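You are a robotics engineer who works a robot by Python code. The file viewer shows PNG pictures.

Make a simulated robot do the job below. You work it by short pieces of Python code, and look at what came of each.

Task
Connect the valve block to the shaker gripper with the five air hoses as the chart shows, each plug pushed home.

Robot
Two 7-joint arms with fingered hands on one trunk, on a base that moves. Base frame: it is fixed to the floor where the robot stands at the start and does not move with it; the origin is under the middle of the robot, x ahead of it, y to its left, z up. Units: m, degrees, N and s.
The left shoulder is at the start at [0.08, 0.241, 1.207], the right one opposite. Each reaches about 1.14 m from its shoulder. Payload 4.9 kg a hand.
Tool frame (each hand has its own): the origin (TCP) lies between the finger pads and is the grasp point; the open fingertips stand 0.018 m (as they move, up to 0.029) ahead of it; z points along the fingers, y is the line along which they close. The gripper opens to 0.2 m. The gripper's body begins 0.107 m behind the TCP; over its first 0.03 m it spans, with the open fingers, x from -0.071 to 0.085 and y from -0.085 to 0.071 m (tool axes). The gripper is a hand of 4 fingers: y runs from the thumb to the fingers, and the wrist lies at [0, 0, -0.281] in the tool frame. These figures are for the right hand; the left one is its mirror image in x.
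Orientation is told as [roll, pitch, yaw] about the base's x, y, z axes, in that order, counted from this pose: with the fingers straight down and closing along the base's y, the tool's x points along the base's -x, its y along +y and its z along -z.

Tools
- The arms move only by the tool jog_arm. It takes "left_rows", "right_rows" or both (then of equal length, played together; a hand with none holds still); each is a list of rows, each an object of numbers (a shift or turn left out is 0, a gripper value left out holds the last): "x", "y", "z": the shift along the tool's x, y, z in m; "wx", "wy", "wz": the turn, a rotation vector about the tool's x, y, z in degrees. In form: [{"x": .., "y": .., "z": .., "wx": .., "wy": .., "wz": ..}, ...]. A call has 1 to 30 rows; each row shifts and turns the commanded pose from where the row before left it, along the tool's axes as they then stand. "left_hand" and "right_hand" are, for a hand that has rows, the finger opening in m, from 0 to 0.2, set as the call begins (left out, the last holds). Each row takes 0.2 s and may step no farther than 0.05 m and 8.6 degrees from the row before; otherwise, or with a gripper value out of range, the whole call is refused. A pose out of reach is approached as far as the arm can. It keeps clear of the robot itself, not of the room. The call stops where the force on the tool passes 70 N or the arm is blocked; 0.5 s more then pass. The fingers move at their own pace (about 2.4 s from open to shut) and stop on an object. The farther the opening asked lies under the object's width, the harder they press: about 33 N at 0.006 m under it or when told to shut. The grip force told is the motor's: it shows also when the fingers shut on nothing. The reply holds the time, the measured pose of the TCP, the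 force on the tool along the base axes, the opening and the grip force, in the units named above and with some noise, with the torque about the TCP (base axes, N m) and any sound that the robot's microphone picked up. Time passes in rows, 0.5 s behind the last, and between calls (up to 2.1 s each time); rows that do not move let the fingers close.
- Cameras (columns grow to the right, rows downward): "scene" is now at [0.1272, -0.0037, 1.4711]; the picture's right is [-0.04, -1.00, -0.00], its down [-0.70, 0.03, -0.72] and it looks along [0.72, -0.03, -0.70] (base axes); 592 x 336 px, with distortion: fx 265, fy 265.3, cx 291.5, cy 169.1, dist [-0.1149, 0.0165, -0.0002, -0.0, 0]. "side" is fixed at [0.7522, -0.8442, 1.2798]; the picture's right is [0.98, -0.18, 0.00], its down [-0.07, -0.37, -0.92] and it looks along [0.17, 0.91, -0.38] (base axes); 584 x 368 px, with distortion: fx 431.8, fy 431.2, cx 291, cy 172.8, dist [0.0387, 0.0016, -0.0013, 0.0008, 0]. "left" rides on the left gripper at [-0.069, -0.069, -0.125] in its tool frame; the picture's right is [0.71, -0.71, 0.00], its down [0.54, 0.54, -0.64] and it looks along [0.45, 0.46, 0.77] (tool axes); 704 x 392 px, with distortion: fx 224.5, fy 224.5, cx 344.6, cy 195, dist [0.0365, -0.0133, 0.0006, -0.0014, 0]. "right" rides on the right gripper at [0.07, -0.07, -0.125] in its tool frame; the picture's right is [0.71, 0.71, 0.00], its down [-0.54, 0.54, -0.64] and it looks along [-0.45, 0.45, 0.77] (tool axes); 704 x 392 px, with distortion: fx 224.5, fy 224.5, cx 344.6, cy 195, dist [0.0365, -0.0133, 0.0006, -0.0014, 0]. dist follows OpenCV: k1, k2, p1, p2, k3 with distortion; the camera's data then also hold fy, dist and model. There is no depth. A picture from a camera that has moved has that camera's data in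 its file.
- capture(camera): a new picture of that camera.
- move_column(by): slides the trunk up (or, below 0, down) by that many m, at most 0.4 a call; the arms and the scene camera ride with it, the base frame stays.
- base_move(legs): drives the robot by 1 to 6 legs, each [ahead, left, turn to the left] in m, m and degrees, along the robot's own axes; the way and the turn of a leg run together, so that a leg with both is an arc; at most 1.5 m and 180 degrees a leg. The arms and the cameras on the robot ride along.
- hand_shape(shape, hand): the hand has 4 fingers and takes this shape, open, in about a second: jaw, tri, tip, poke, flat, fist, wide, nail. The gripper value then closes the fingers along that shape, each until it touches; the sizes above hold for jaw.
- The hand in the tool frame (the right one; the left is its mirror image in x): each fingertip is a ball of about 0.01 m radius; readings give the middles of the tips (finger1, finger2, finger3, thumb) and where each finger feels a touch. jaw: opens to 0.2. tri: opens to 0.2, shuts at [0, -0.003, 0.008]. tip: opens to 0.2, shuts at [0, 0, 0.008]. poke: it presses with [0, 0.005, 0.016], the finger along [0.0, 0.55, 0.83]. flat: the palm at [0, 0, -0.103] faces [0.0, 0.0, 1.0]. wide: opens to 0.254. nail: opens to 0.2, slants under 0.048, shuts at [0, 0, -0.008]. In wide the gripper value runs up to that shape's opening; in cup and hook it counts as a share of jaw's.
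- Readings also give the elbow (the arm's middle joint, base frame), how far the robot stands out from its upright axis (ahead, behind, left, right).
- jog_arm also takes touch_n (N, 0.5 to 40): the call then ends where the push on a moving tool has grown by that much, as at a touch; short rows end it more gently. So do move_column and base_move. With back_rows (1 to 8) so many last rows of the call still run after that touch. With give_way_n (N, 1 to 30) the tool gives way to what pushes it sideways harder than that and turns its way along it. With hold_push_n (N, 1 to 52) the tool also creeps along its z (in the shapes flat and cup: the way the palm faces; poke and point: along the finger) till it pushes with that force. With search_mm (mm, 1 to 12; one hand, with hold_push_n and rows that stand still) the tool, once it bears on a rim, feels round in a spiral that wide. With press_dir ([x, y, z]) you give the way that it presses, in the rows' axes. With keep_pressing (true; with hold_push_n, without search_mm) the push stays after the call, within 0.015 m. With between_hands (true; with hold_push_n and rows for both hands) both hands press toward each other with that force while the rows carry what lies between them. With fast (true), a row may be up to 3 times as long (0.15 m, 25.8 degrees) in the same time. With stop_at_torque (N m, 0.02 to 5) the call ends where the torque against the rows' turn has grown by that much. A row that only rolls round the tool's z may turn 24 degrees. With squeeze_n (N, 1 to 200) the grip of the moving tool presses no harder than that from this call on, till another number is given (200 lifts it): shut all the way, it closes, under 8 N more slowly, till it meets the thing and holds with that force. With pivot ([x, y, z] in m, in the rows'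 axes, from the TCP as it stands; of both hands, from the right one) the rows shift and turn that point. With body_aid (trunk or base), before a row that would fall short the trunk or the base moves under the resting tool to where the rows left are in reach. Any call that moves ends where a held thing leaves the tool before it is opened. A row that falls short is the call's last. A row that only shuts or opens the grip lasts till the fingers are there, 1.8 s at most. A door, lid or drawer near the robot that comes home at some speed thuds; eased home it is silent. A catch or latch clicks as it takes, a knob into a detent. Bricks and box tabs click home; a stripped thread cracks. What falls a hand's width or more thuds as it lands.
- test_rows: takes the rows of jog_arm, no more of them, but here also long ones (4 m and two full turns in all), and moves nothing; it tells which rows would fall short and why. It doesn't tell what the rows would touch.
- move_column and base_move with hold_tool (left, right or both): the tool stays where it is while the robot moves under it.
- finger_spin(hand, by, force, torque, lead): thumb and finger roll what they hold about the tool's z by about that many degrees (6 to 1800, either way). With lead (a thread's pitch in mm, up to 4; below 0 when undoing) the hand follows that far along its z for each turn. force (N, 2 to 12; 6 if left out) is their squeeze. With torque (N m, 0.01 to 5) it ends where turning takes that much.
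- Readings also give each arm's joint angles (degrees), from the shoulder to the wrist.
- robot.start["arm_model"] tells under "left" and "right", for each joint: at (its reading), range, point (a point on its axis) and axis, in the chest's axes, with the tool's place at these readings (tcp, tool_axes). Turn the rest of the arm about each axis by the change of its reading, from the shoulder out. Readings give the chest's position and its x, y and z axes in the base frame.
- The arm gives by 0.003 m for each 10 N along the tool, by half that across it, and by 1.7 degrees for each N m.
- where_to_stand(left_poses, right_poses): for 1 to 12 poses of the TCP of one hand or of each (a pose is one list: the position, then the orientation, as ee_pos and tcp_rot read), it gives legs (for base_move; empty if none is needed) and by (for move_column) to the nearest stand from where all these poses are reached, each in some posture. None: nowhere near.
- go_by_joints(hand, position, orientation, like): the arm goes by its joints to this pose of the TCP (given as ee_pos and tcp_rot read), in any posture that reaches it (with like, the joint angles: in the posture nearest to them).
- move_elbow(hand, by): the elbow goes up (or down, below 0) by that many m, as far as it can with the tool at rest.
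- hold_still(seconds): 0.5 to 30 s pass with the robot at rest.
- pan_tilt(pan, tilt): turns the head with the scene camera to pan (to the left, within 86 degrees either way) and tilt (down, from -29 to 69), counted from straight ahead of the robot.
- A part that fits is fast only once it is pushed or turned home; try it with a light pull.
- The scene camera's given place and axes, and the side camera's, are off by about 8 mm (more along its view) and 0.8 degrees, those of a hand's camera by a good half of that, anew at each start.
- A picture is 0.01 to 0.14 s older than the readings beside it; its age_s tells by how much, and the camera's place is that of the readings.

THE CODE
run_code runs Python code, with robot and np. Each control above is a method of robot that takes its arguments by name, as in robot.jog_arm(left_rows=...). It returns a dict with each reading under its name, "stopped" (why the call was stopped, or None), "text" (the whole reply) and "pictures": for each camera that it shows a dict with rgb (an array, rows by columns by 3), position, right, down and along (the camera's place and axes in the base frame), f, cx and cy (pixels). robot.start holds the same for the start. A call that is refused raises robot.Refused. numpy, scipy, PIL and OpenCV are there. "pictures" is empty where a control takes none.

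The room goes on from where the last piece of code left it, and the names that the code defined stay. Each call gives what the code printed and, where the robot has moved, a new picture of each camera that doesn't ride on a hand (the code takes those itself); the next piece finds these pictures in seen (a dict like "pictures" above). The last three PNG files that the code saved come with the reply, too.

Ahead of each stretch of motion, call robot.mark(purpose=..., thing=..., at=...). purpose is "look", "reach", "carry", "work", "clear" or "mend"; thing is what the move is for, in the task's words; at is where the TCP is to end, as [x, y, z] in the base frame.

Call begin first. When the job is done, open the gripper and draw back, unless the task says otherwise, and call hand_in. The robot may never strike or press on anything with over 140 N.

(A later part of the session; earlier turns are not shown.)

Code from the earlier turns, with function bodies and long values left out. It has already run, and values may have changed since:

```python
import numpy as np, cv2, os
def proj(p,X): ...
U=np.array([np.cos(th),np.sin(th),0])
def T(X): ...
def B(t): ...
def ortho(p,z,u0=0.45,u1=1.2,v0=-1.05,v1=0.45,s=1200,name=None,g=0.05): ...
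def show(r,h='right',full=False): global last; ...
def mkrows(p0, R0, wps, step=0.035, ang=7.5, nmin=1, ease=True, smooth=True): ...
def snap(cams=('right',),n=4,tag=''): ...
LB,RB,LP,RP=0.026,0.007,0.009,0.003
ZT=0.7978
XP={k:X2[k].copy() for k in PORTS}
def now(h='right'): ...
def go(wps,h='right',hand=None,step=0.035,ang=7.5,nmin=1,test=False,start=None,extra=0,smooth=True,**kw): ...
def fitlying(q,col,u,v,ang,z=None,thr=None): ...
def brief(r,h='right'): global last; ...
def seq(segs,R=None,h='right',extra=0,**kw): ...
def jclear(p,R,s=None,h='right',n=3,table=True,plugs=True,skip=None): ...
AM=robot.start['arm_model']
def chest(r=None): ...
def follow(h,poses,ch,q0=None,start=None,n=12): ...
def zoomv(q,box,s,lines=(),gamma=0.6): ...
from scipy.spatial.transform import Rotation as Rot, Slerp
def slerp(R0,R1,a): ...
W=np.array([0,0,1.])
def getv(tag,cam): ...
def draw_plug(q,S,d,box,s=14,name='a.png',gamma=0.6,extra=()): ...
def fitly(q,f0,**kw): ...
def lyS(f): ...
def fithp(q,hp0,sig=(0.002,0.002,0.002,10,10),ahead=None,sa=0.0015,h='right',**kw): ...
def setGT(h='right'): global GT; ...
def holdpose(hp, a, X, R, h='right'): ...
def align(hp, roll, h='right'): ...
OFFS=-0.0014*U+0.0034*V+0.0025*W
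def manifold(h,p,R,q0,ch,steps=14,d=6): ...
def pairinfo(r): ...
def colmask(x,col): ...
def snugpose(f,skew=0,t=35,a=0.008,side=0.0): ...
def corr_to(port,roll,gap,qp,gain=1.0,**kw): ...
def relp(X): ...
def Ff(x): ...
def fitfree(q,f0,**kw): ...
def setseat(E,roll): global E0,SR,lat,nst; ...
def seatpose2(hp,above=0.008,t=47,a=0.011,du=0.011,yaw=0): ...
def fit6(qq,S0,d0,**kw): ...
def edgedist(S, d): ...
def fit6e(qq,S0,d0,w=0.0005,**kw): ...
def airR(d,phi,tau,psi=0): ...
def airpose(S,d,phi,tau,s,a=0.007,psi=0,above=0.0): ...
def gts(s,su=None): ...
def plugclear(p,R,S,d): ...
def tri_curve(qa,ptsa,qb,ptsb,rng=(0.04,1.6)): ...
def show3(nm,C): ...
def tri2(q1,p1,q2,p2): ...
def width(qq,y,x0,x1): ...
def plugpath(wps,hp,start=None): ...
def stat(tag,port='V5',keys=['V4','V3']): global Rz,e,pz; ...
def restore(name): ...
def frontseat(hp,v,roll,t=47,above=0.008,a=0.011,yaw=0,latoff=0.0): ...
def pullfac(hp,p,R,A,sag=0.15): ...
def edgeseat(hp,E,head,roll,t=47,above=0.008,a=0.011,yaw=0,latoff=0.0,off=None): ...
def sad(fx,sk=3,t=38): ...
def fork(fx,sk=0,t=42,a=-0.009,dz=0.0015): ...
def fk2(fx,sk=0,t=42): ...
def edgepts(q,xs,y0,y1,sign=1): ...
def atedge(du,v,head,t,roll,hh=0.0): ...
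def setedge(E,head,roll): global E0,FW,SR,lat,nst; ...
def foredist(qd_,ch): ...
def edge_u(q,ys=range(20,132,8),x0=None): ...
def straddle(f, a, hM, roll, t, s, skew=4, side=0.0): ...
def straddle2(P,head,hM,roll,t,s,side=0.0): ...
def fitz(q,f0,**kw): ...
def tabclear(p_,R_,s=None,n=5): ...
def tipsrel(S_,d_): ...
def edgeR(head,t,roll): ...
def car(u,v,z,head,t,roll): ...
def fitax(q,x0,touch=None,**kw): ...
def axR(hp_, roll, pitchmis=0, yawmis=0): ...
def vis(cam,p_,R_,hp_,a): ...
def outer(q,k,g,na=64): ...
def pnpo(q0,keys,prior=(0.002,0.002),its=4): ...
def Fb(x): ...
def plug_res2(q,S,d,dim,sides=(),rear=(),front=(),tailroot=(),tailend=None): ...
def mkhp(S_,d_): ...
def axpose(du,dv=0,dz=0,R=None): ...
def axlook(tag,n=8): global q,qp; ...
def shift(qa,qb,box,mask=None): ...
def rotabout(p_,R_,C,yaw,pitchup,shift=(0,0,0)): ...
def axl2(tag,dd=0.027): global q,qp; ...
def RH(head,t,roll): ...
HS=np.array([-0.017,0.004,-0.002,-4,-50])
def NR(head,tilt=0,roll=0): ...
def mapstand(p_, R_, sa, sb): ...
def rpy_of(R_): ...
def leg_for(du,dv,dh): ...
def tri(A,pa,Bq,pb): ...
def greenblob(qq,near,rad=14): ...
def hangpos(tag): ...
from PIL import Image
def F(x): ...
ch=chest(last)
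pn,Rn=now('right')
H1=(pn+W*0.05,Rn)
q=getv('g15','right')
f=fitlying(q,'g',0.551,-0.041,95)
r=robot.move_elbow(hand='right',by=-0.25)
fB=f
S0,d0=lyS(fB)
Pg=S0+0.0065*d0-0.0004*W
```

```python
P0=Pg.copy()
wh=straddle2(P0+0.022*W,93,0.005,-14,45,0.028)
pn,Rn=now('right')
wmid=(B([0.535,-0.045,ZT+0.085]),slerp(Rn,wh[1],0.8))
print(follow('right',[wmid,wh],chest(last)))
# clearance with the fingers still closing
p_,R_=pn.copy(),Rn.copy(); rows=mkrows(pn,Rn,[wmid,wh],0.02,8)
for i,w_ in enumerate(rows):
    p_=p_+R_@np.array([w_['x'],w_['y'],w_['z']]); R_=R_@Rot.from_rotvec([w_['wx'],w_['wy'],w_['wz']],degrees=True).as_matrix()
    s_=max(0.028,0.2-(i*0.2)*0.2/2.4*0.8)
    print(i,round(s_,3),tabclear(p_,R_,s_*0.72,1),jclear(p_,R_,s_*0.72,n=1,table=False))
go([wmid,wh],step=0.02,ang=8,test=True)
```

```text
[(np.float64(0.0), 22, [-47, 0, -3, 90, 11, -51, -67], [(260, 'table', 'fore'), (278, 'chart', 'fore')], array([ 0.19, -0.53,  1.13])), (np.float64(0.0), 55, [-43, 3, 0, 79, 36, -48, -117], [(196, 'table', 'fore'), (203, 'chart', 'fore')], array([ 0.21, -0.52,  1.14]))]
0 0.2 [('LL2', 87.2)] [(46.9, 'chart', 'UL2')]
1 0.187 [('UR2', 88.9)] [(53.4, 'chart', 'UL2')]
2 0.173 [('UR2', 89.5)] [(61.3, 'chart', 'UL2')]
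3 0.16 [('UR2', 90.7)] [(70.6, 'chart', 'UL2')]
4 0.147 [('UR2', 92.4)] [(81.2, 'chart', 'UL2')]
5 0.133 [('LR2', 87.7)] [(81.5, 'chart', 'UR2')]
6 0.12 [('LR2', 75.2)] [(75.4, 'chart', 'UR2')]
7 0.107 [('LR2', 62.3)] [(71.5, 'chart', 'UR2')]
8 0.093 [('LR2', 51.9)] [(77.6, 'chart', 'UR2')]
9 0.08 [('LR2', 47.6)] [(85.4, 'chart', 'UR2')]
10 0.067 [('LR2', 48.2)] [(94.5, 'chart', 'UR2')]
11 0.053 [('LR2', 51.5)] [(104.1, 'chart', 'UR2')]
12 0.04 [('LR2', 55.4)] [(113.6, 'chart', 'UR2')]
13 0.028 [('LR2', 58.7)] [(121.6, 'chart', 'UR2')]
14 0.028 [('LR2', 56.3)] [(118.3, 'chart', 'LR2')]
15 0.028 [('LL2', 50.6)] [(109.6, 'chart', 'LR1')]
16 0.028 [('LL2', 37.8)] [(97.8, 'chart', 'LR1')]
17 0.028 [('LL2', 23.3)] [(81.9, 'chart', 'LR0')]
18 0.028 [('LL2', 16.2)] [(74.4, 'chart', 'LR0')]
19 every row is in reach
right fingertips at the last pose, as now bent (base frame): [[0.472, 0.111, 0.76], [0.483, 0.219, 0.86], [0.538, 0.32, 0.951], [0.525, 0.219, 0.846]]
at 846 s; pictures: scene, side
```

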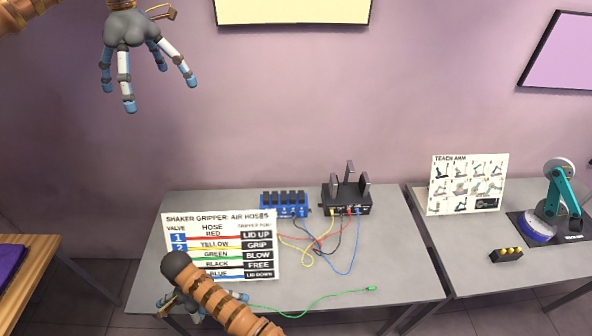

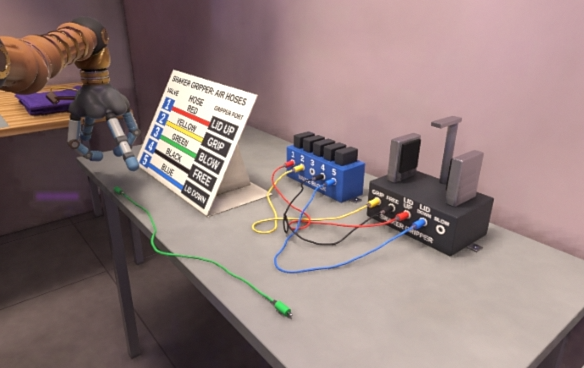

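```python
hp=np.array(HS,float); print(hp)
def car(u,v,z,head,t,roll): return holdpose(hp,0.0,B([u,v,z]),edgeR(head,t,roll))
wA=[car(0.552,-0.055,0.830,90,48,-18),car(0.585,-0.10,0.850,84,45,-10),car(0.600,-0.22,0.855,65,44,-4),car(0.615,-0.34,0.855,35,44,4),car(0.68,-0.385,0.86,10,44,12),car(0.80,-0.36,0.865,0,46,20),holdpose(hp,LB+LP,XP['V3']+OFFS+0.009*U,align(hp,22))]
ch=chest(last)
for dz in (0,-0.1,-0.18):
    print(dz)
    for o_ in follow('right',[wmid,wh]+wA,(ch[0]+W*dz,ch[1])): print('   ',o_)
```

```text
[ -0.017   0.004  -0.002  -4.    -50.   ]
0
    (np.float64(0.0), 22, [-47, 0, -3, 90, 11, -51, -67], [(260, 'table', 'fore'), (278, 'chart', 'fore')], array([ 0.19, -0.53,  1.13]))
    (np.float64(0.0), 55, [-43, 3, 0, 79, 36, -48, -117], [(196, 'table', 'fore'), (203, 'chart', 'fore')], array([ 0.21, -0.52,  1.14]))
    (np.float64(0.0), 49, [-43, 2, 0, 79, 39, -43, -123], [(183, 'table', 'fore'), (203, 'chart', 'fore')], array([ 0.21, -0.52,  1.14]))
    (np.float64(0.0), 50, [-39, 2, 3, 83, 35, -53, -112], [(185, 'chart', 'fore'), (189, 'gusset-0.2', 'fore')], array([ 0.21, -0.53,  1.14]))
    (np.float64(0.1), 53, [-35, -7, 7, 94, 31, -53, -97], [(213, 'gusset-0.2', 'fore'), (223, 'chart', 'fore')], array([ 0.16, -0.58,  1.13]))
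    (np.float64(0.2), 45, [-27, -16, 7, 102, 24, -46, -71], [(228, 'table', 'fore'), (279, 'gusset-0.2', 'fore')], array([ 0.09, -0.6 ,  1.14]))
    (np.float64(0.2), 46, [-18, -12, 3, 99, 11, -41, -42], [(223, 'table', 'fore'), (268, 'gusset-0.2', 'fore')], array([ 0.11, -0.58,  1.14]))
    (np.float64(0.1), 49, [-17, 1, 2, 84, 7, -35, -28], [(177, 'chart', 'fore'), (201, 'gusset-0.2', 'fore')], array([ 0.22, -0.55,  1.13]))
    (np.float64(0.0), 51, [-16, 21, 1, 53, 11, -20, -30], [(73, 'chart', 'fore'), (152, 'gusset-0.2', 'fore')], array([ 0.36, -0.51,  1.18]))
-0.1
    (np.float64(0.0), 9, [-46, 0, -5, 104, 10, -64, -64], [(259, 'table', 'fore'), (278, 'chart', 'fore')], array([ 0.19, -0.53,  1.03]))
    (np.float64(0.0), 44, [-41, 2, -2, 95, 30, -60, -107], [(196, 'table', 'fore'), (203, 'chart', 'fore')], array([ 0.21, -0.53,  1.03]))
    (np.float64(0.0), 52, [-41, 0, -1, 95, 32, -55, -112], [(183, 'table', 'fore'), (203, 'chart', 'fore')], array([ 0.2 , -0.53,  1.03]))
    (np.float64(0.0), 49, [-38, 2, 2, 98, 31, -65, -104], [(185, 'chart', 'fore'), (189, 'gusset-0.2', 'fore')], array([ 0.21, -0.53,  1.03]))
    (np.float64(0.1), 38, [-33, -8, 6, 109, 28, -65, -90], [(213, 'gusset-0.2', 'fore'), (223, 'chart', 'fore')], array([ 0.15, -0.58,  1.03]))
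    (np.float64(0.2), 31, [-26, -16, 7, 116, 20, -59, -65], [(228, 'table', 'fore'), (279, 'gusset-0.2', 'fore')], array([ 0.09, -0.61,  1.04]))
    (np.float64(0.1), 31, [-19, -13, 4, 113, 9, -55, -39], [(223, 'table', 'fore'), (268, 'gusset-0.2', 'fore')], array([ 0.11, -0.59,  1.04]))
    (np.float64(0.1), 35, [-18, 0, 3, 98, 6, -49, -26], [(177, 'chart', 'fore'), (200, 'gusset-0.2', 'fore')], array([ 0.21, -0.55,  1.03]))
    (np.float64(0.0), 50, [-18, 17, 3, 73, 6, -36, -26], [(73, 'chart', 'fore'), (152, 'gusset-0.2', 'fore')], array([ 0.33, -0.51,  1.07]))
-0.18
    (np.float64(0.0), 2, [-57, 3, 6, 112, 9, -75, -62], [(247, 'table', 'fore'), (278, 'chart', 'fore')], array([ 0.2 , -0.51,  0.96]))
    (np.float64(0.0), 35, [-52, 3, 9, 105, 27, -70, -102], [(191, 'table', 'fore'), (203, 'chart', 'fore')], array([ 0.21, -0.52,  0.96]))
    (np.float64(0.0), 42, [-52, 1, 10, 105, 28, -64, -106], [(181, 'table', 'fore'), (203, 'chart', 'fore')], array([ 0.2 , -0.53,  0.95]))
    (np.float64(0.0), 40, [-49, 3, 13, 107, 28, -75, -98], [(186, 'chart', 'fore'), (190, 'gusset-0.2', 'fore')], array([ 0.22, -0.52,  0.96]))
    (np.float64(0.1), 29, [-44, -6, 17, 118, 26, -75, -84], [(213, 'gusset-0.2', 'fore'), (213, 'table', 'fore')], array([ 0.17, -0.57,  0.95]))
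    (np.float64(0.2), 21, [-38, -15, 17, 126, 19, -69, -58], [(227, 'table', 'fore'), (279, 'gusset-0.2', 'fore')], array([ 0.11, -0.62,  0.96]))
    (np.float64(0.1), 21, [-33, -11, 16, 123, 8, -66, -34], [(217, 'table', 'fore'), (268, 'gusset-0.2', 'fore')], array([ 0.13, -0.6 ,  0.95]))
    (np.float64(0.1), 25, [-31, 2, 17, 108, 5, -60, -25], [(177, 'chart', 'fore'), (180, 'table', 'fore')], array([ 0.22, -0.54,  0.96]))
    (np.float64(0.2), 41, [-29, 18, 18, 84, 4, -47, -29], [(74, 'chart', 'fore'), (152, 'gusset-0.2', 'fore')], array([ 0.32, -0.49,  0.99]))
at 846 s; pictures: none, as the robot has not moved
```

```python
robot.mark(purpose='reach',thing='green hose plug',at=straddle2(P0,93,0.005,-14,45,0.028)[0].tolist())
r=robot.hand_shape(shape='jaw',hand='right'); show(r,'right')
wup=(wh[0]+0.07*W,wh[1])
r=go([(B([0.538,-0.042,ZT+0.112]),slerp(Rn,wh[1],0.6)),wup],hand=0.028,step=0.02,ang=8)
r=robot.move_column(by=-0.068); show(r,'right')
o=snap(['right','side'],4,'gB h1'); q=getv('gB h1','right'); qs=getv('gB h1','side')
f=fitlying(q,'g',0.551,-0.041,95); print(np.round(f,4))
Image.fromarray(ortho(q,ZT,0.50,0.62,-0.10,0.14,s=5000,g=0.02)).save('a.png')
Image.fromarray(cv2.resize(q['rgb'],None,fx=2,fy=2,interpolation=cv2.INTER_CUBIC)).save('c.png')
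```

```text
t 846.7 stop None | T [ 0.5447 -0.0374  0.9034] rpy [-0.3, -0.8, -57.9] F [0.4 0.8 0.2] M [-0.   -0.01  0.03] open 0.1944 grip 0.1 q [-58.8, 25.9, 6.7, 68.9, -3.3, -95.1, 48.7] elb [ 0.29 -0.37  1.19] {'stops so far': 1}
t 850.9 stop None | T [ 0.5489 -0.04    0.917 ] rpy [25.0, -41.2, 72.4] F [-0.2  0.2 -0.2] M [-0.04 -0.03  0.01] open 0.0287 grip 0.0 q [-41.2, 1.7, -2.1, 90.9, 31.3, -55.7, -109.5] elb [ 0.21 -0.53  1.13] {"right joints allow a turn about the tool's z of": [280.0, -60.0], 'stops so far': 1}
 settled [ 0.5474 -0.0404  0.9165] err [ 0.6  0.8 -1.1] [ 0.34  0.12 -0.2 ]
t 852.2 stop None | T [ 0.5495 -0.0403  0.8486] rpy [25.0, -41.2, 72.3] F [-0.1  0.3 -0.1] M [-0.01  0.03 -0.01] open 0.0287 grip 0.1 q [-42.4, 1.7, -0.8, 90.9, 31.3, -55.8, -109.5] elb [ 0.21 -0.53  1.07] {'stops so far': 1}
[ 0.5528 -0.0375 95.13  ]
at 852 s; pictures: scene, side, a.png, c.png
```

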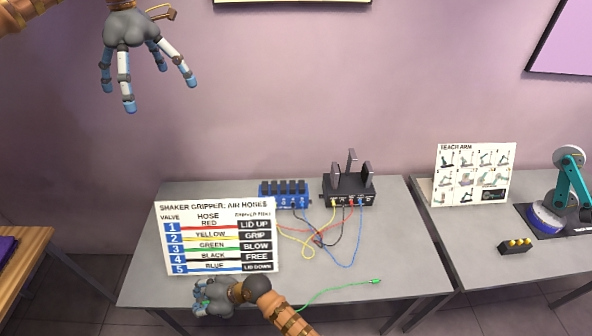

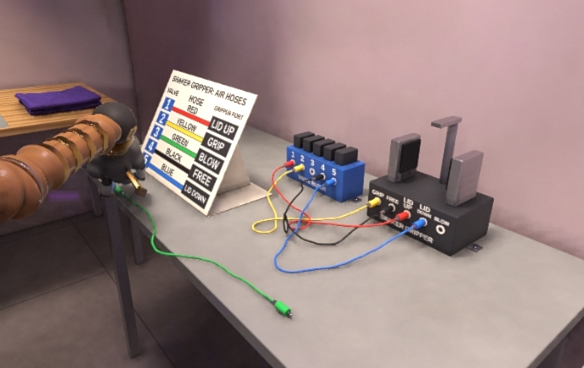

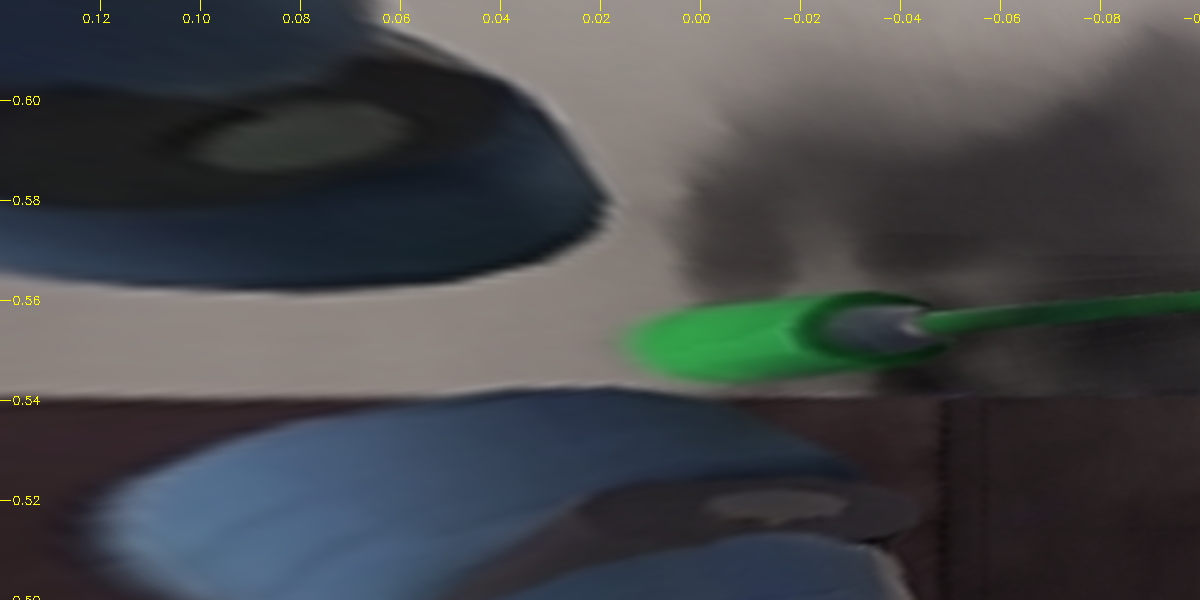

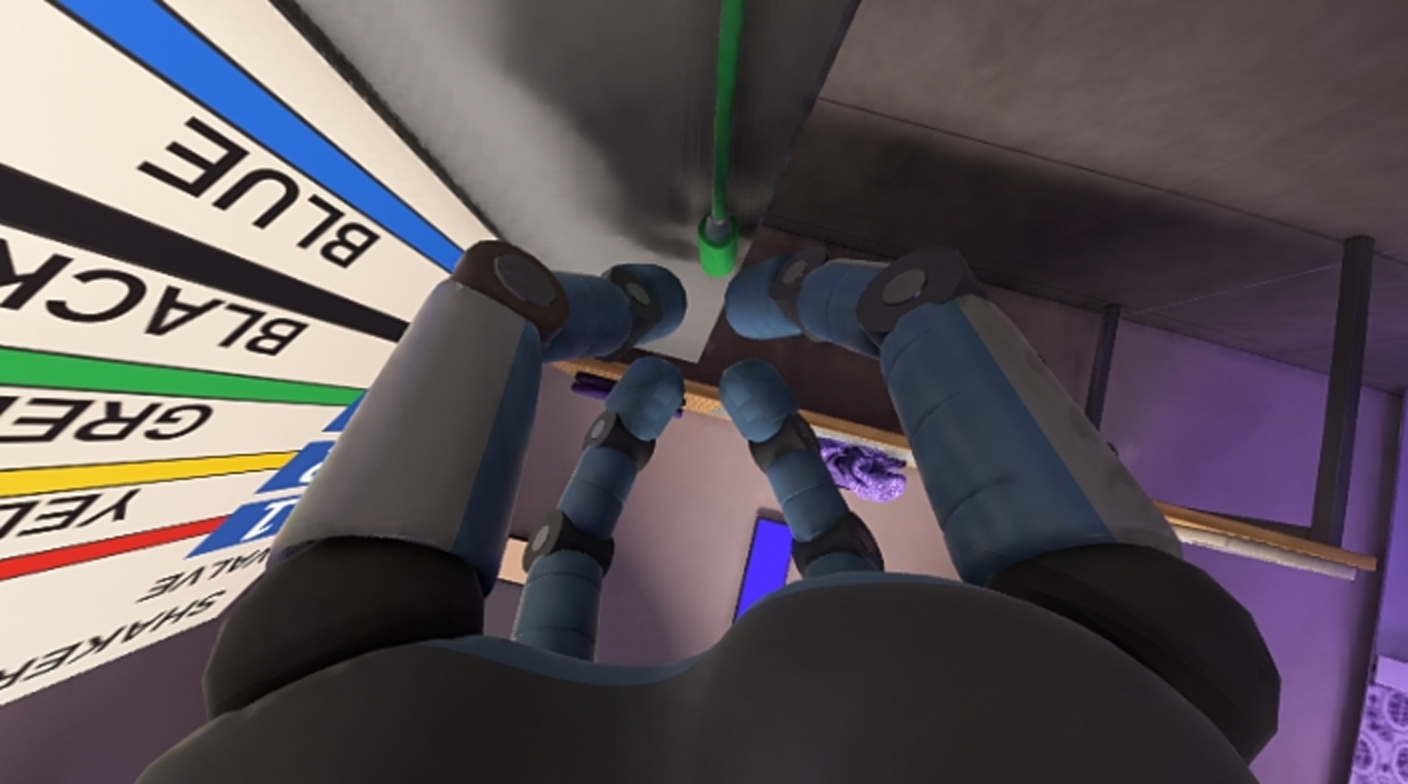

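```python
UE=0.5405
P0=B([0.5535,-0.0458,ZT+0.0066])
w1=straddle2(P0+0.008*W,94,0.0055,-14,45,0.028); w2=straddle2(P0,94,0.006,-14,45,0.028)
P1=B([0.5485,-0.0458,ZT+0.0066]); w3=straddle2(P1-0.001*U,94,0.003,-21,48,0.028)
for w_ in (w1,w2,w3): print(tabclear(*w_,0.028*0.9,6))
r=go([w1,w2],step=0.006,ang=3,touch_n=8); pairinfo(r)
snap(['right'],4,'gB e1'); q=getv('gB e1','right')
f=fitlying(q,'g',0.553,-0.040,95); print(np.round(f,4)); S,d=lyS(f); tipsrel(S,d)
draw_plug(q,S,d,(324,116,388,190),s=10,extra=[np.array(proj(q,np.array([B([UE,v_,ZT]) for v_ in np.linspace(-0.12,0.2,30)]))).reshape(-1,2)])
```

```text
[('LL2', 2.7), ('LR2', 9.3), ('LL1', 11.3), ('LR1', 15.8), ('LL0', 30.2), ('LR0', 34.1)]
[('LL2', 0.5), ('LR2', 1.8), ('LR1', 8.3), ('LL1', 9.4), ('LR0', 26.6), ('LL0', 27.1)]
[('LR2', 1.7), ('LL2', 4.3), ('LR1', 8.2), ('LL1', 13.0), ('cam', 15.6), ('LR0', 25.9)]
t 853.9 stop None | T [ 0.5476 -0.0398  0.8262] rpy [24.2, -40.8, 74.4] F [-0.9 -0.6  2.5] M [-0.02  0.02  0.  ] open 0.0286 grip 0.0 q [-42.2, 2.5, -1.0, 87.1, 32.5, -54.2, -112.7] elb [ 0.21 -0.52  1.07] {'right_touch': [[0.0217, -0.0033, 0.017], None, None, None], "right joints allow a turn about the tool's z of": [280.0, -60.0], 'stops so far': 1}
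 settled [ 0.5456 -0.0405  0.8268] err [-2.  -0.1  0.2] [-0.34 -0.2   0.25]
[[-13.7, 16.7, -5.5], [16.5, 16.7, -7.7], [16.4, -17.0, -7.5], [-16.4, -16.3, -7.8]] [[-17.7, 13.0, -17.0], None, None, None] pair 33.1
[ 0.5514 -0.0387 95.7193]
  tip along 6.3 left 18.9 up 4.8 | touch along 11.4 radial 13.5 at [ 0.5391 -0.0416  0.7998]
  tip along 29.5 left 23.2 up 23.9
  tip along 28.4 left -9.4 up 32.2
  tip along 5.2 left -13.9 up 9.4
at 854 s; pictures: scene, side, a.png
```

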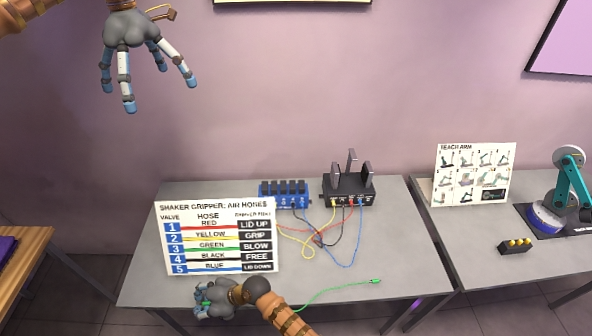

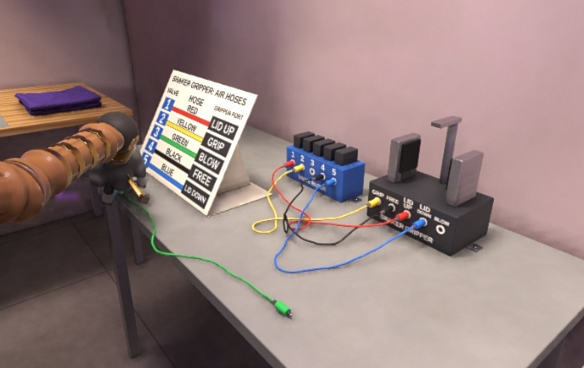

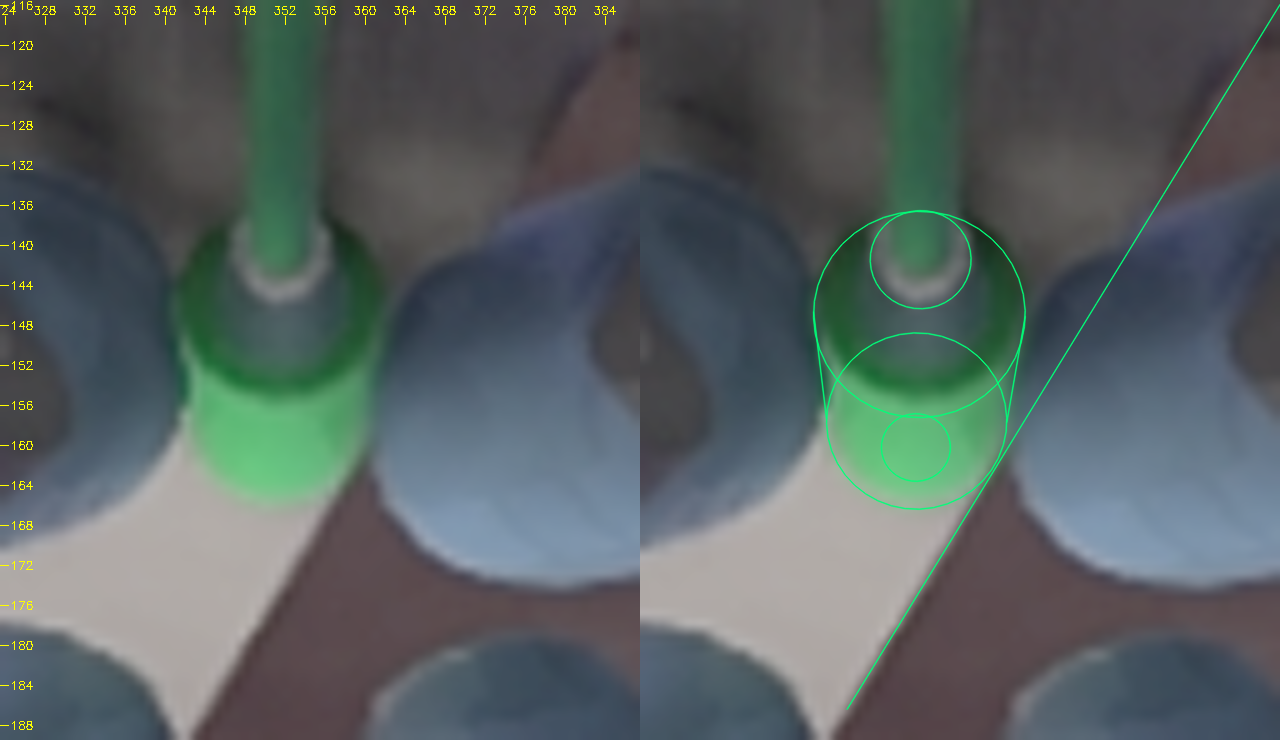

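```python
kw=dict(rear=[(340.8,145),(342.2,150.5),(347,154.3),(351.5,155.3),(357,153.6),(361,149.5),(362.2,145),(359.5,138.8),(343.5,139)],front=[(343,159),(346,164),(351,166),(356,163.8),(359.7,158)],tailend=(351.7,140.3))
f=fitly(q,(0.5514,-0.040,95.5),**kw); S,d=lyS(f); tipsrel(S,d)
Sz,dz_=fitz(q,(0.5514,-0.040,95.5),**kw); tipsrel(Sz,dz_)
draw_plug(q,Sz,dz_,(324,116,388,190),s=10)
```

```text
fit [ 0.5517 -0.0418 95.7598] res [ 0.2   0.03 -0.51 -0.52 -0.55 -0.11  0.29  0.17  0.01 -0.31  0.43  0.9   0.07 -0.27 -0.12 -0.61]
  tip along 9.4 left 18.9 up 4.8 | touch along 14.5 radial 13.5 at [ 0.5391 -0.0416  0.7998]
  tip along 32.6 left 23.2 up 23.9
  tip along 31.5 left -9.4 up 32.2
  tip along 8.3 left -13.8 up 9.4
S [ 0.553  -0.0536  0.8044] yaw 95.9 pitch 0.9 [ 0.3   0.15 -0.37 -0.37 -0.43 -0.03  0.36  0.27  0.12 -0.41  0.16  0.61 -0.15 -0.22 -0.07 -0.84 -0.1   0.15]
  tip along 8.3 left 19.0 up 5.2 | touch along 13.3 radial 13.5 at [ 0.5391 -0.0416  0.7998]
  tip along 31.8 left 23.2 up 24.3
  tip along 30.8 left -9.4 up 32.6
  tip along 7.2 left -13.8 up 9.8
at 854 s; pictures: a.png
```

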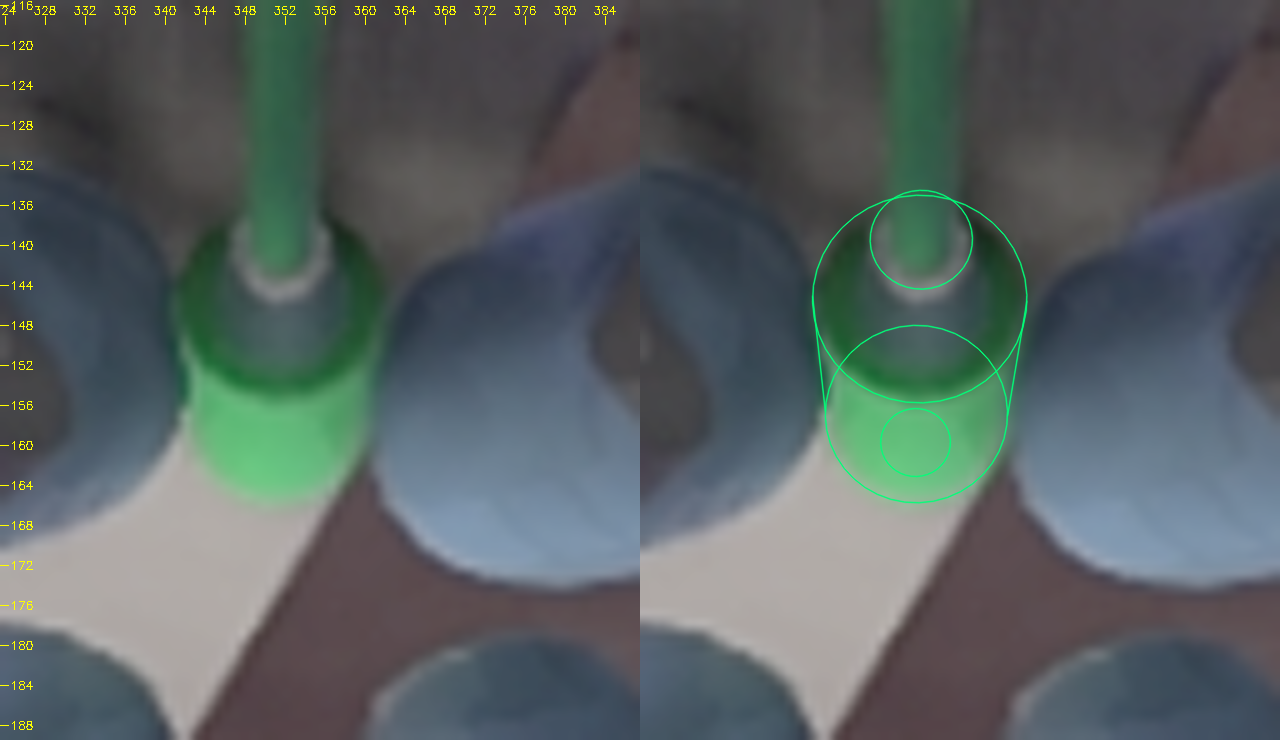

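```python
robot.mark(purpose='reach',thing='green hose plug',at=w3[0].tolist())
P1=B([0.5470,-0.0468,ZT+0.0066]); w3=straddle2(P1,94,0.003,-21,48.5,0.028)
p1,R1=now('right'); print(np.round(T(w3[0]-p1)*1000,1),tabclear(*w3,0.028*0.9,4))
wm=((p1+w3[0])/2+B([-0.001,0,0.0005]),slerp(R1,w3[1],0.4))
r=go([wm,w3],step=0.002,ang=2,touch_n=8); pairinfo(r)
snap(['right'],4,'gB e2'); q=getv('gB e2','right'); setGT()
Image.fromarray(zoomv(q,(324,120,388,190),14)).save('a.png')
```

```text
[-6.1 -2.1 -3.6] [('LR2', 1.6), ('LL2', 4.8), ('LR1', 8.0), ('LL1', 13.4)]
t 855.6 stop None | T [ 0.5429 -0.0428  0.8229] rpy [21.9, -48.3, 76.5] F [-1.8  0.3  0.6] M [0.03 0.02 0.02] open 0.0289 grip 0.0 q [-42.3, -0.7, -1.3, 87.3, 36.5, -45.7, -120.8] elb [ 0.19 -0.54  1.06] {'right_touch': [[0.0253, -0.0089, 0.0119], None, None, [0.0064, -0.0244, 0.0174]], "right joints allow a turn about the tool's z of": [290.0, -50.0], 'stops so far': 1}
 settled [ 0.5417 -0.0424  0.8232] err [ 2.3  0.1 -0. ] [ 0.17  0.4  -0.11]
[[-22.2, 18.5, -10.4], [16.5, 16.7, -7.7], [16.4, -17.0, -7.5], [-16.4, -16.3, -7.8]] [[-24.2, 11.6, -11.9], None, None, [-21.8, -12.7, -17.4]] pair 35.4
at 856 s; pictures: scene, side, a.png
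```

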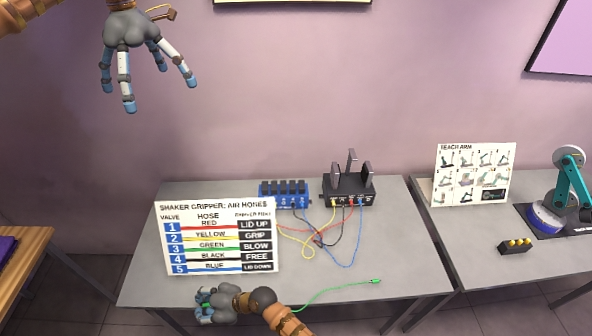

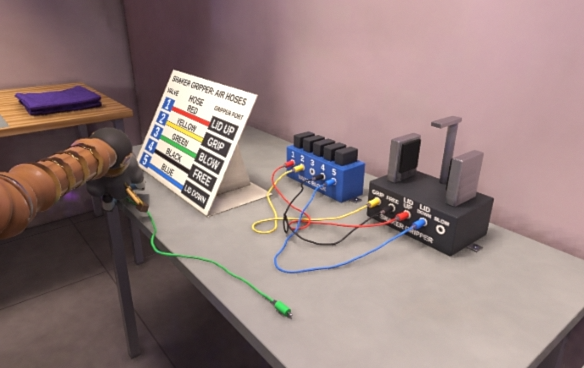

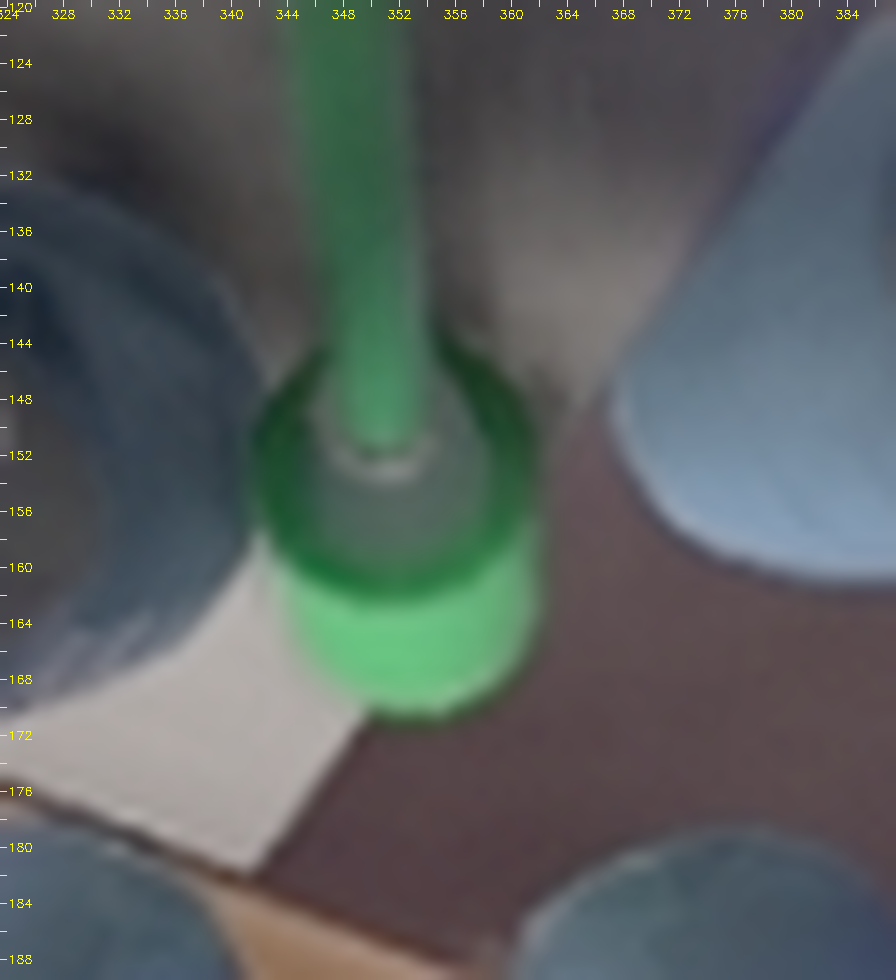

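```python
kw=dict(rear=[(341.4,153),(343,158.5),(347,162),(351.5,162.8),(357,161.2),(360.7,157),(362,152),(359,145.7),(344.5,145.5)],front=[(344.5,165),(348,169.3),(353,171),(358,169.5),(361.5,165),(362.2,161)],tailend=(350.8,149.2))
f=fitly(q,(0.547,-0.041,97),**kw); S,d=lyS(f); tipsrel(S,d)
Sz,dz_=fitz(q,(0.547,-0.040,97),**kw); tipsrel(Sz,dz_)
draw_plug(q,Sz,dz_,(324,116,388,190),s=10,extra=[np.array(proj(q,np.array([B([UE,v_,ZT]) for v_ in np.linspace(-0.12,0.2,30)]))).reshape(-1,2)])
print(tabclear(*now('right'),None))
```

```text
fit [ 0.5476 -0.0372 99.4034] res [ 0.08 -0.14 -0.29 -0.51 -0.37 -0.19  0.36  0.46  0.58  1.01  1.03  1.14  0.83  0.23  0.04 -0.3  -0.26]
  tip along 3.0 left 16.3 up -10.1 | touch along 2.1 radial 13.5 at [ 0.5405 -0.0495  0.7948]
  tip along 27.3 left 23.2 up 19.4
  tip along 24.0 left -8.2 up 31.3
  tip along 1.8 left -14.1 up 7.8 | touch along 5.5 radial 15.1 at [ 0.5635 -0.0423  0.8017]
S [ 0.5498 -0.0522  0.8051] yaw 99.4 pitch 1.6 [-0.05 -0.16 -0.21 -0.43 -0.36 -0.3   0.16  0.21  0.37  0.35  0.12  0.25  0.19  0.06  0.26 -0.1  -0.99  0.08  0.29]
  tip along 4.8 left 16.0 up -10.4 | touch along 3.9 radial 13.6 at [ 0.5405 -0.0495  0.7948]
  tip along 30.0 left 22.9 up 19.1
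  tip along 27.0 left -8.4 up 31.0
  tip along 4.2 left -14.4 up 7.5 | touch along 7.5 radial 15.6 at [ 0.5635 -0.0423  0.8017]
[('LL2', -3.0), ('LR2', 4.5), ('LL1', 6.7), ('LR1', 9.6), ('cam', 13.8)]
at 856 s; pictures: a.png
```

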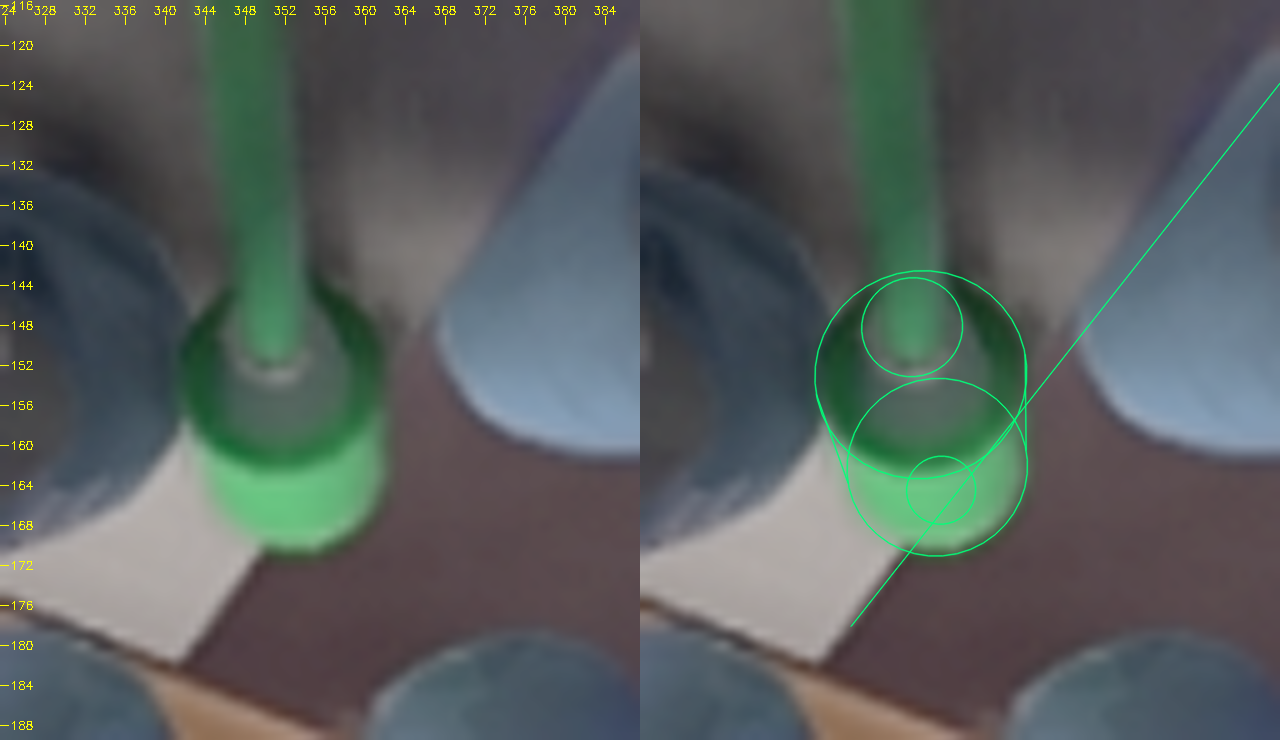

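```python
p1,R1=now('right'); LRw=p1+R1@np.array(last['right_fingertips'][3])
Rt=RH(97,49,-18); pt=LRw+B([-0.003,0.0012,0.0])-Rt@np.array(last['right_fingertips'][3])
print(np.round(T(pt-p1)*1000,1),tabclear(pt,Rt,0.028*0.9,5))
r=go([(pt,Rt)],step=0.0015,ang=1.5,touch_n=8); pairinfo(r)
snap(['right'],4,'gB e3'); q=getv('gB e3','right'); setGT()
Image.fromarray(zoomv(q,(324,120,388,190),14)).save('a.png')
```

```text
[-2.7 -0.   1. ] [('LR2', 0.8), ('LL2', 6.2), ('LR1', 6.7), ('LL1', 13.7), ('cam', 14.1)]
t 856.7 stop None | T [ 0.5412 -0.0407  0.8233] rpy [24.4, -46.7, 77.8] F [0.8 0.2 2.4] M [ 0.03 -0.05  0.01] open 0.0285 grip 0.0 q [-41.4, 0.5, -0.6, 86.3, 40.0, -50.1, -124.1] elb [ 0.2  -0.53  1.06] {'right_touch': [None, None, None, [0.0065, -0.0247, 0.0191]], "right joints allow a turn about the tool's z of": [290.0, -40.0], 'stops so far': 1}
 settled [ 0.5392 -0.0437  0.8256] err [ 0.1 -1.3  1.4] [-0.05 -0.45 -0.33]
[[-16.3, 16.1, -6.4], [16.5, 16.7, -7.7], [16.4, -17.0, -7.5], [-17.5, -17.3, -8.1]] [None, None, None, [-22.1, -12.9, -19.1]] pair 33.5
at 857 s; pictures: scene, side, a.png
```

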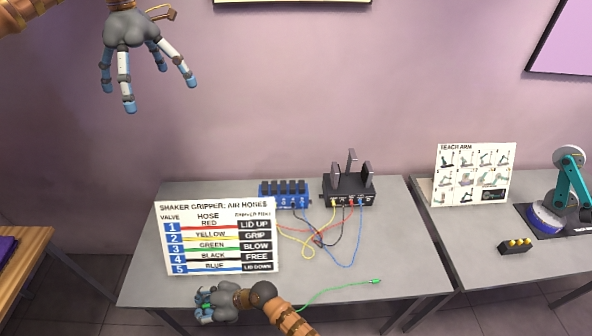

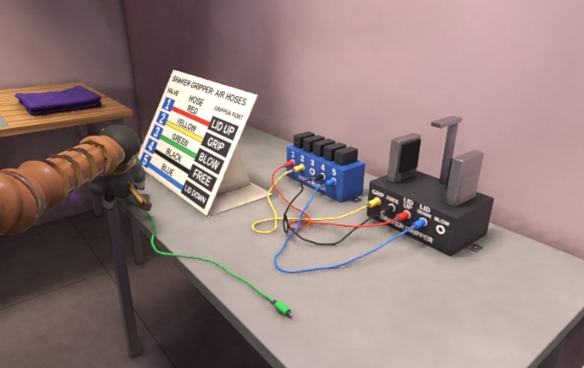

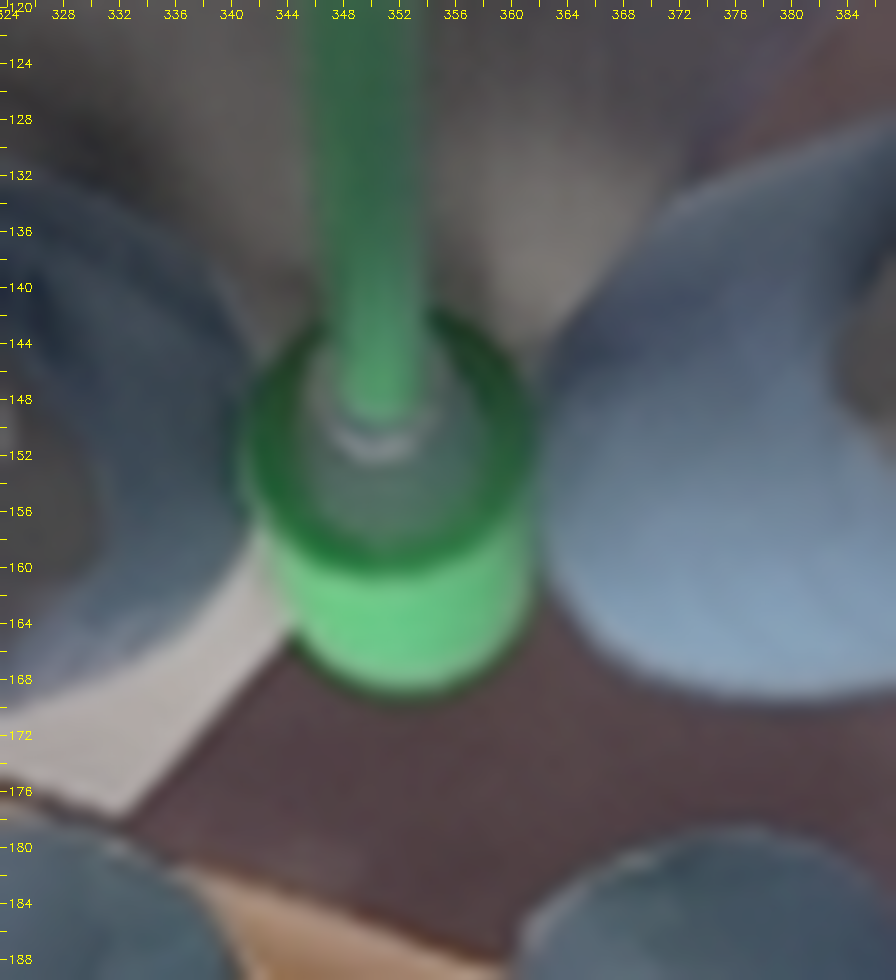

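```python
kw=dict(rear=[(341,151),(342.6,156.7),(346.6,160.2),(351.3,161),(357,159.3),(360.7,155),(361.8,150),(359,143.8),(344,144)],front=[(344.5,164),(348,168),(352.7,169.3),(358,167.5),(361,163)],tailend=(350.5,147.7))
f=fitly(q,(0.545,-0.041,100),**kw); S,d=lyS(f); tipsrel(S,d)
Sz,dz_=fitz(q,(0.545,-0.040,100),**kw); tipsrel(Sz,dz_)
hp=fithp(q,np.array(HS),sig=(0.004,0.004,0.004,15,10),**kw)
draw_plug(q,Sz,dz_,(324,116,388,190),s=10,extra=[np.array(proj(q,np.array([B([UE,v_,ZT]) for v_ in np.linspace(-0.12,0.2,30)]))).reshape(-1,2)])
print(tabclear(*now('right'),None))
```

```text
fit [  0.5441  -0.0341 102.0388] res [ 0.54  0.18 -0.1  -0.43 -0.2   0.16  0.72  1.09  0.92  1.24  1.49  1.46  1.06  0.23 -0.16 -0.24]
  tip along -0.1 left 17.7 up -0.1
  tip along 23.1 left 23.7 up 22.3
  tip along 19.9 left -8.1 up 33.0
  tip along -2.6 left -14.6 up 8.5 | touch along 2.7 radial 14.5 at [ 0.5601 -0.0412  0.8018]
S [ 0.5473 -0.0533  0.806 ] yaw 101.7 pitch 1.7 [ 0.07 -0.11 -0.25 -0.54 -0.39 -0.18  0.25  0.52  0.32  0.13  0.21  0.28  0.26 -0.02  0.07 -1.18  0.31  0.29]
  tip along 6.2 left 16.9 up -1.4
  tip along 30.0 left 23.0 up 21.1
  tip along 27.3 left -8.8 up 31.7
  tip along 4.2 left -15.4 up 7.3 | touch along 9.2 radial 15.7 at [ 0.5601 -0.0412  0.8018]
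hp [-22.6  -0.8  -5.5   5.9 -45.6] sd [0.9 0.1 1.6 0.7 0.5] | pinch ahead of shoulder 5.2, axis below tip line 2.9 | world yaw 101.6 pitch 1.7 rms 0.40
[('LL2', 2.6), ('LR2', 5.2), ('LL1', 9.8), ('LR1', 9.9), ('cam', 15.5)]
at 857 s; pictures: a.png
```

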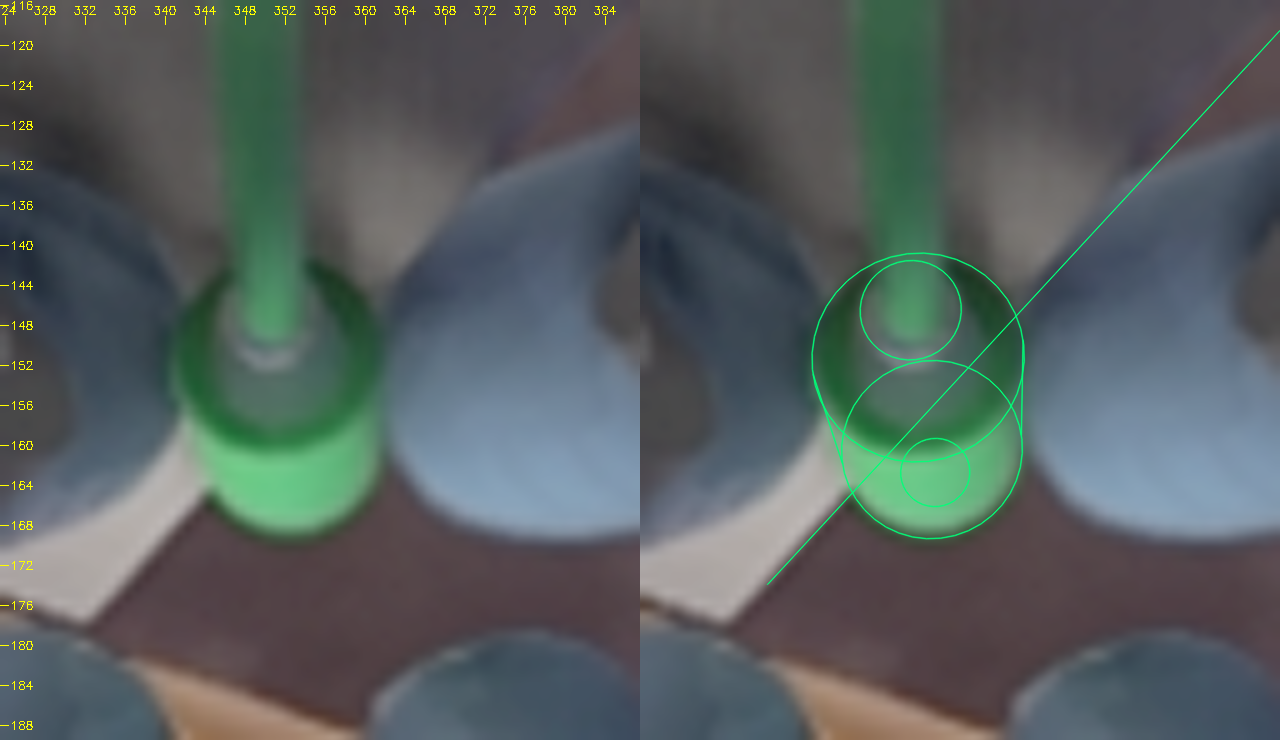

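```python
lf=np.array([-np.sin(np.radians(97)),np.cos(np.radians(97)),0])  # hand's left in table axes
r=seq([((-0.8,0.3,-1.8),2,tuple(-1.5*lf)),((0,0,0),3)],right_hand=0.0125,squeeze_n=7); pairinfo(r)
snap(['right'],4,'gB e4'); q=getv('gB e4','right'); setGT()
Image.fromarray(zoomv(q,(324,126,388,190),14)).save('a.png')
```

```text
t 858.5 T [ 0.5396 -0.0406  0.8219] [26.2, -47.4, 76.6] F [ 0.1 -0.1  1.6] M [-0.01 -0.02 -0.03] open 0.0205 grip 3.2 stop None heard None
   touch [[15.1, -3.6, 8.0], None, None, [5.1, -14.5, 9.8]] tips [[20.2, 3.4, 8.8], [0.4, 14.9, 5.8], [-15.4, -0.4, 4.1], [-0.1, -18.2, 7.9]]
   > stops so far: 1
[[-11.9, 16.7, -8.8], [10.3, 10.8, -5.8], [10.6, -11.2, -4.1], [-12.8, -12.9, -7.9]] [[-13.2, 8.1, -8.0], None, None, [-13.9, -6.6, -9.8]] pair 29.7
at 859 s; pictures: scene, side, a.png
```

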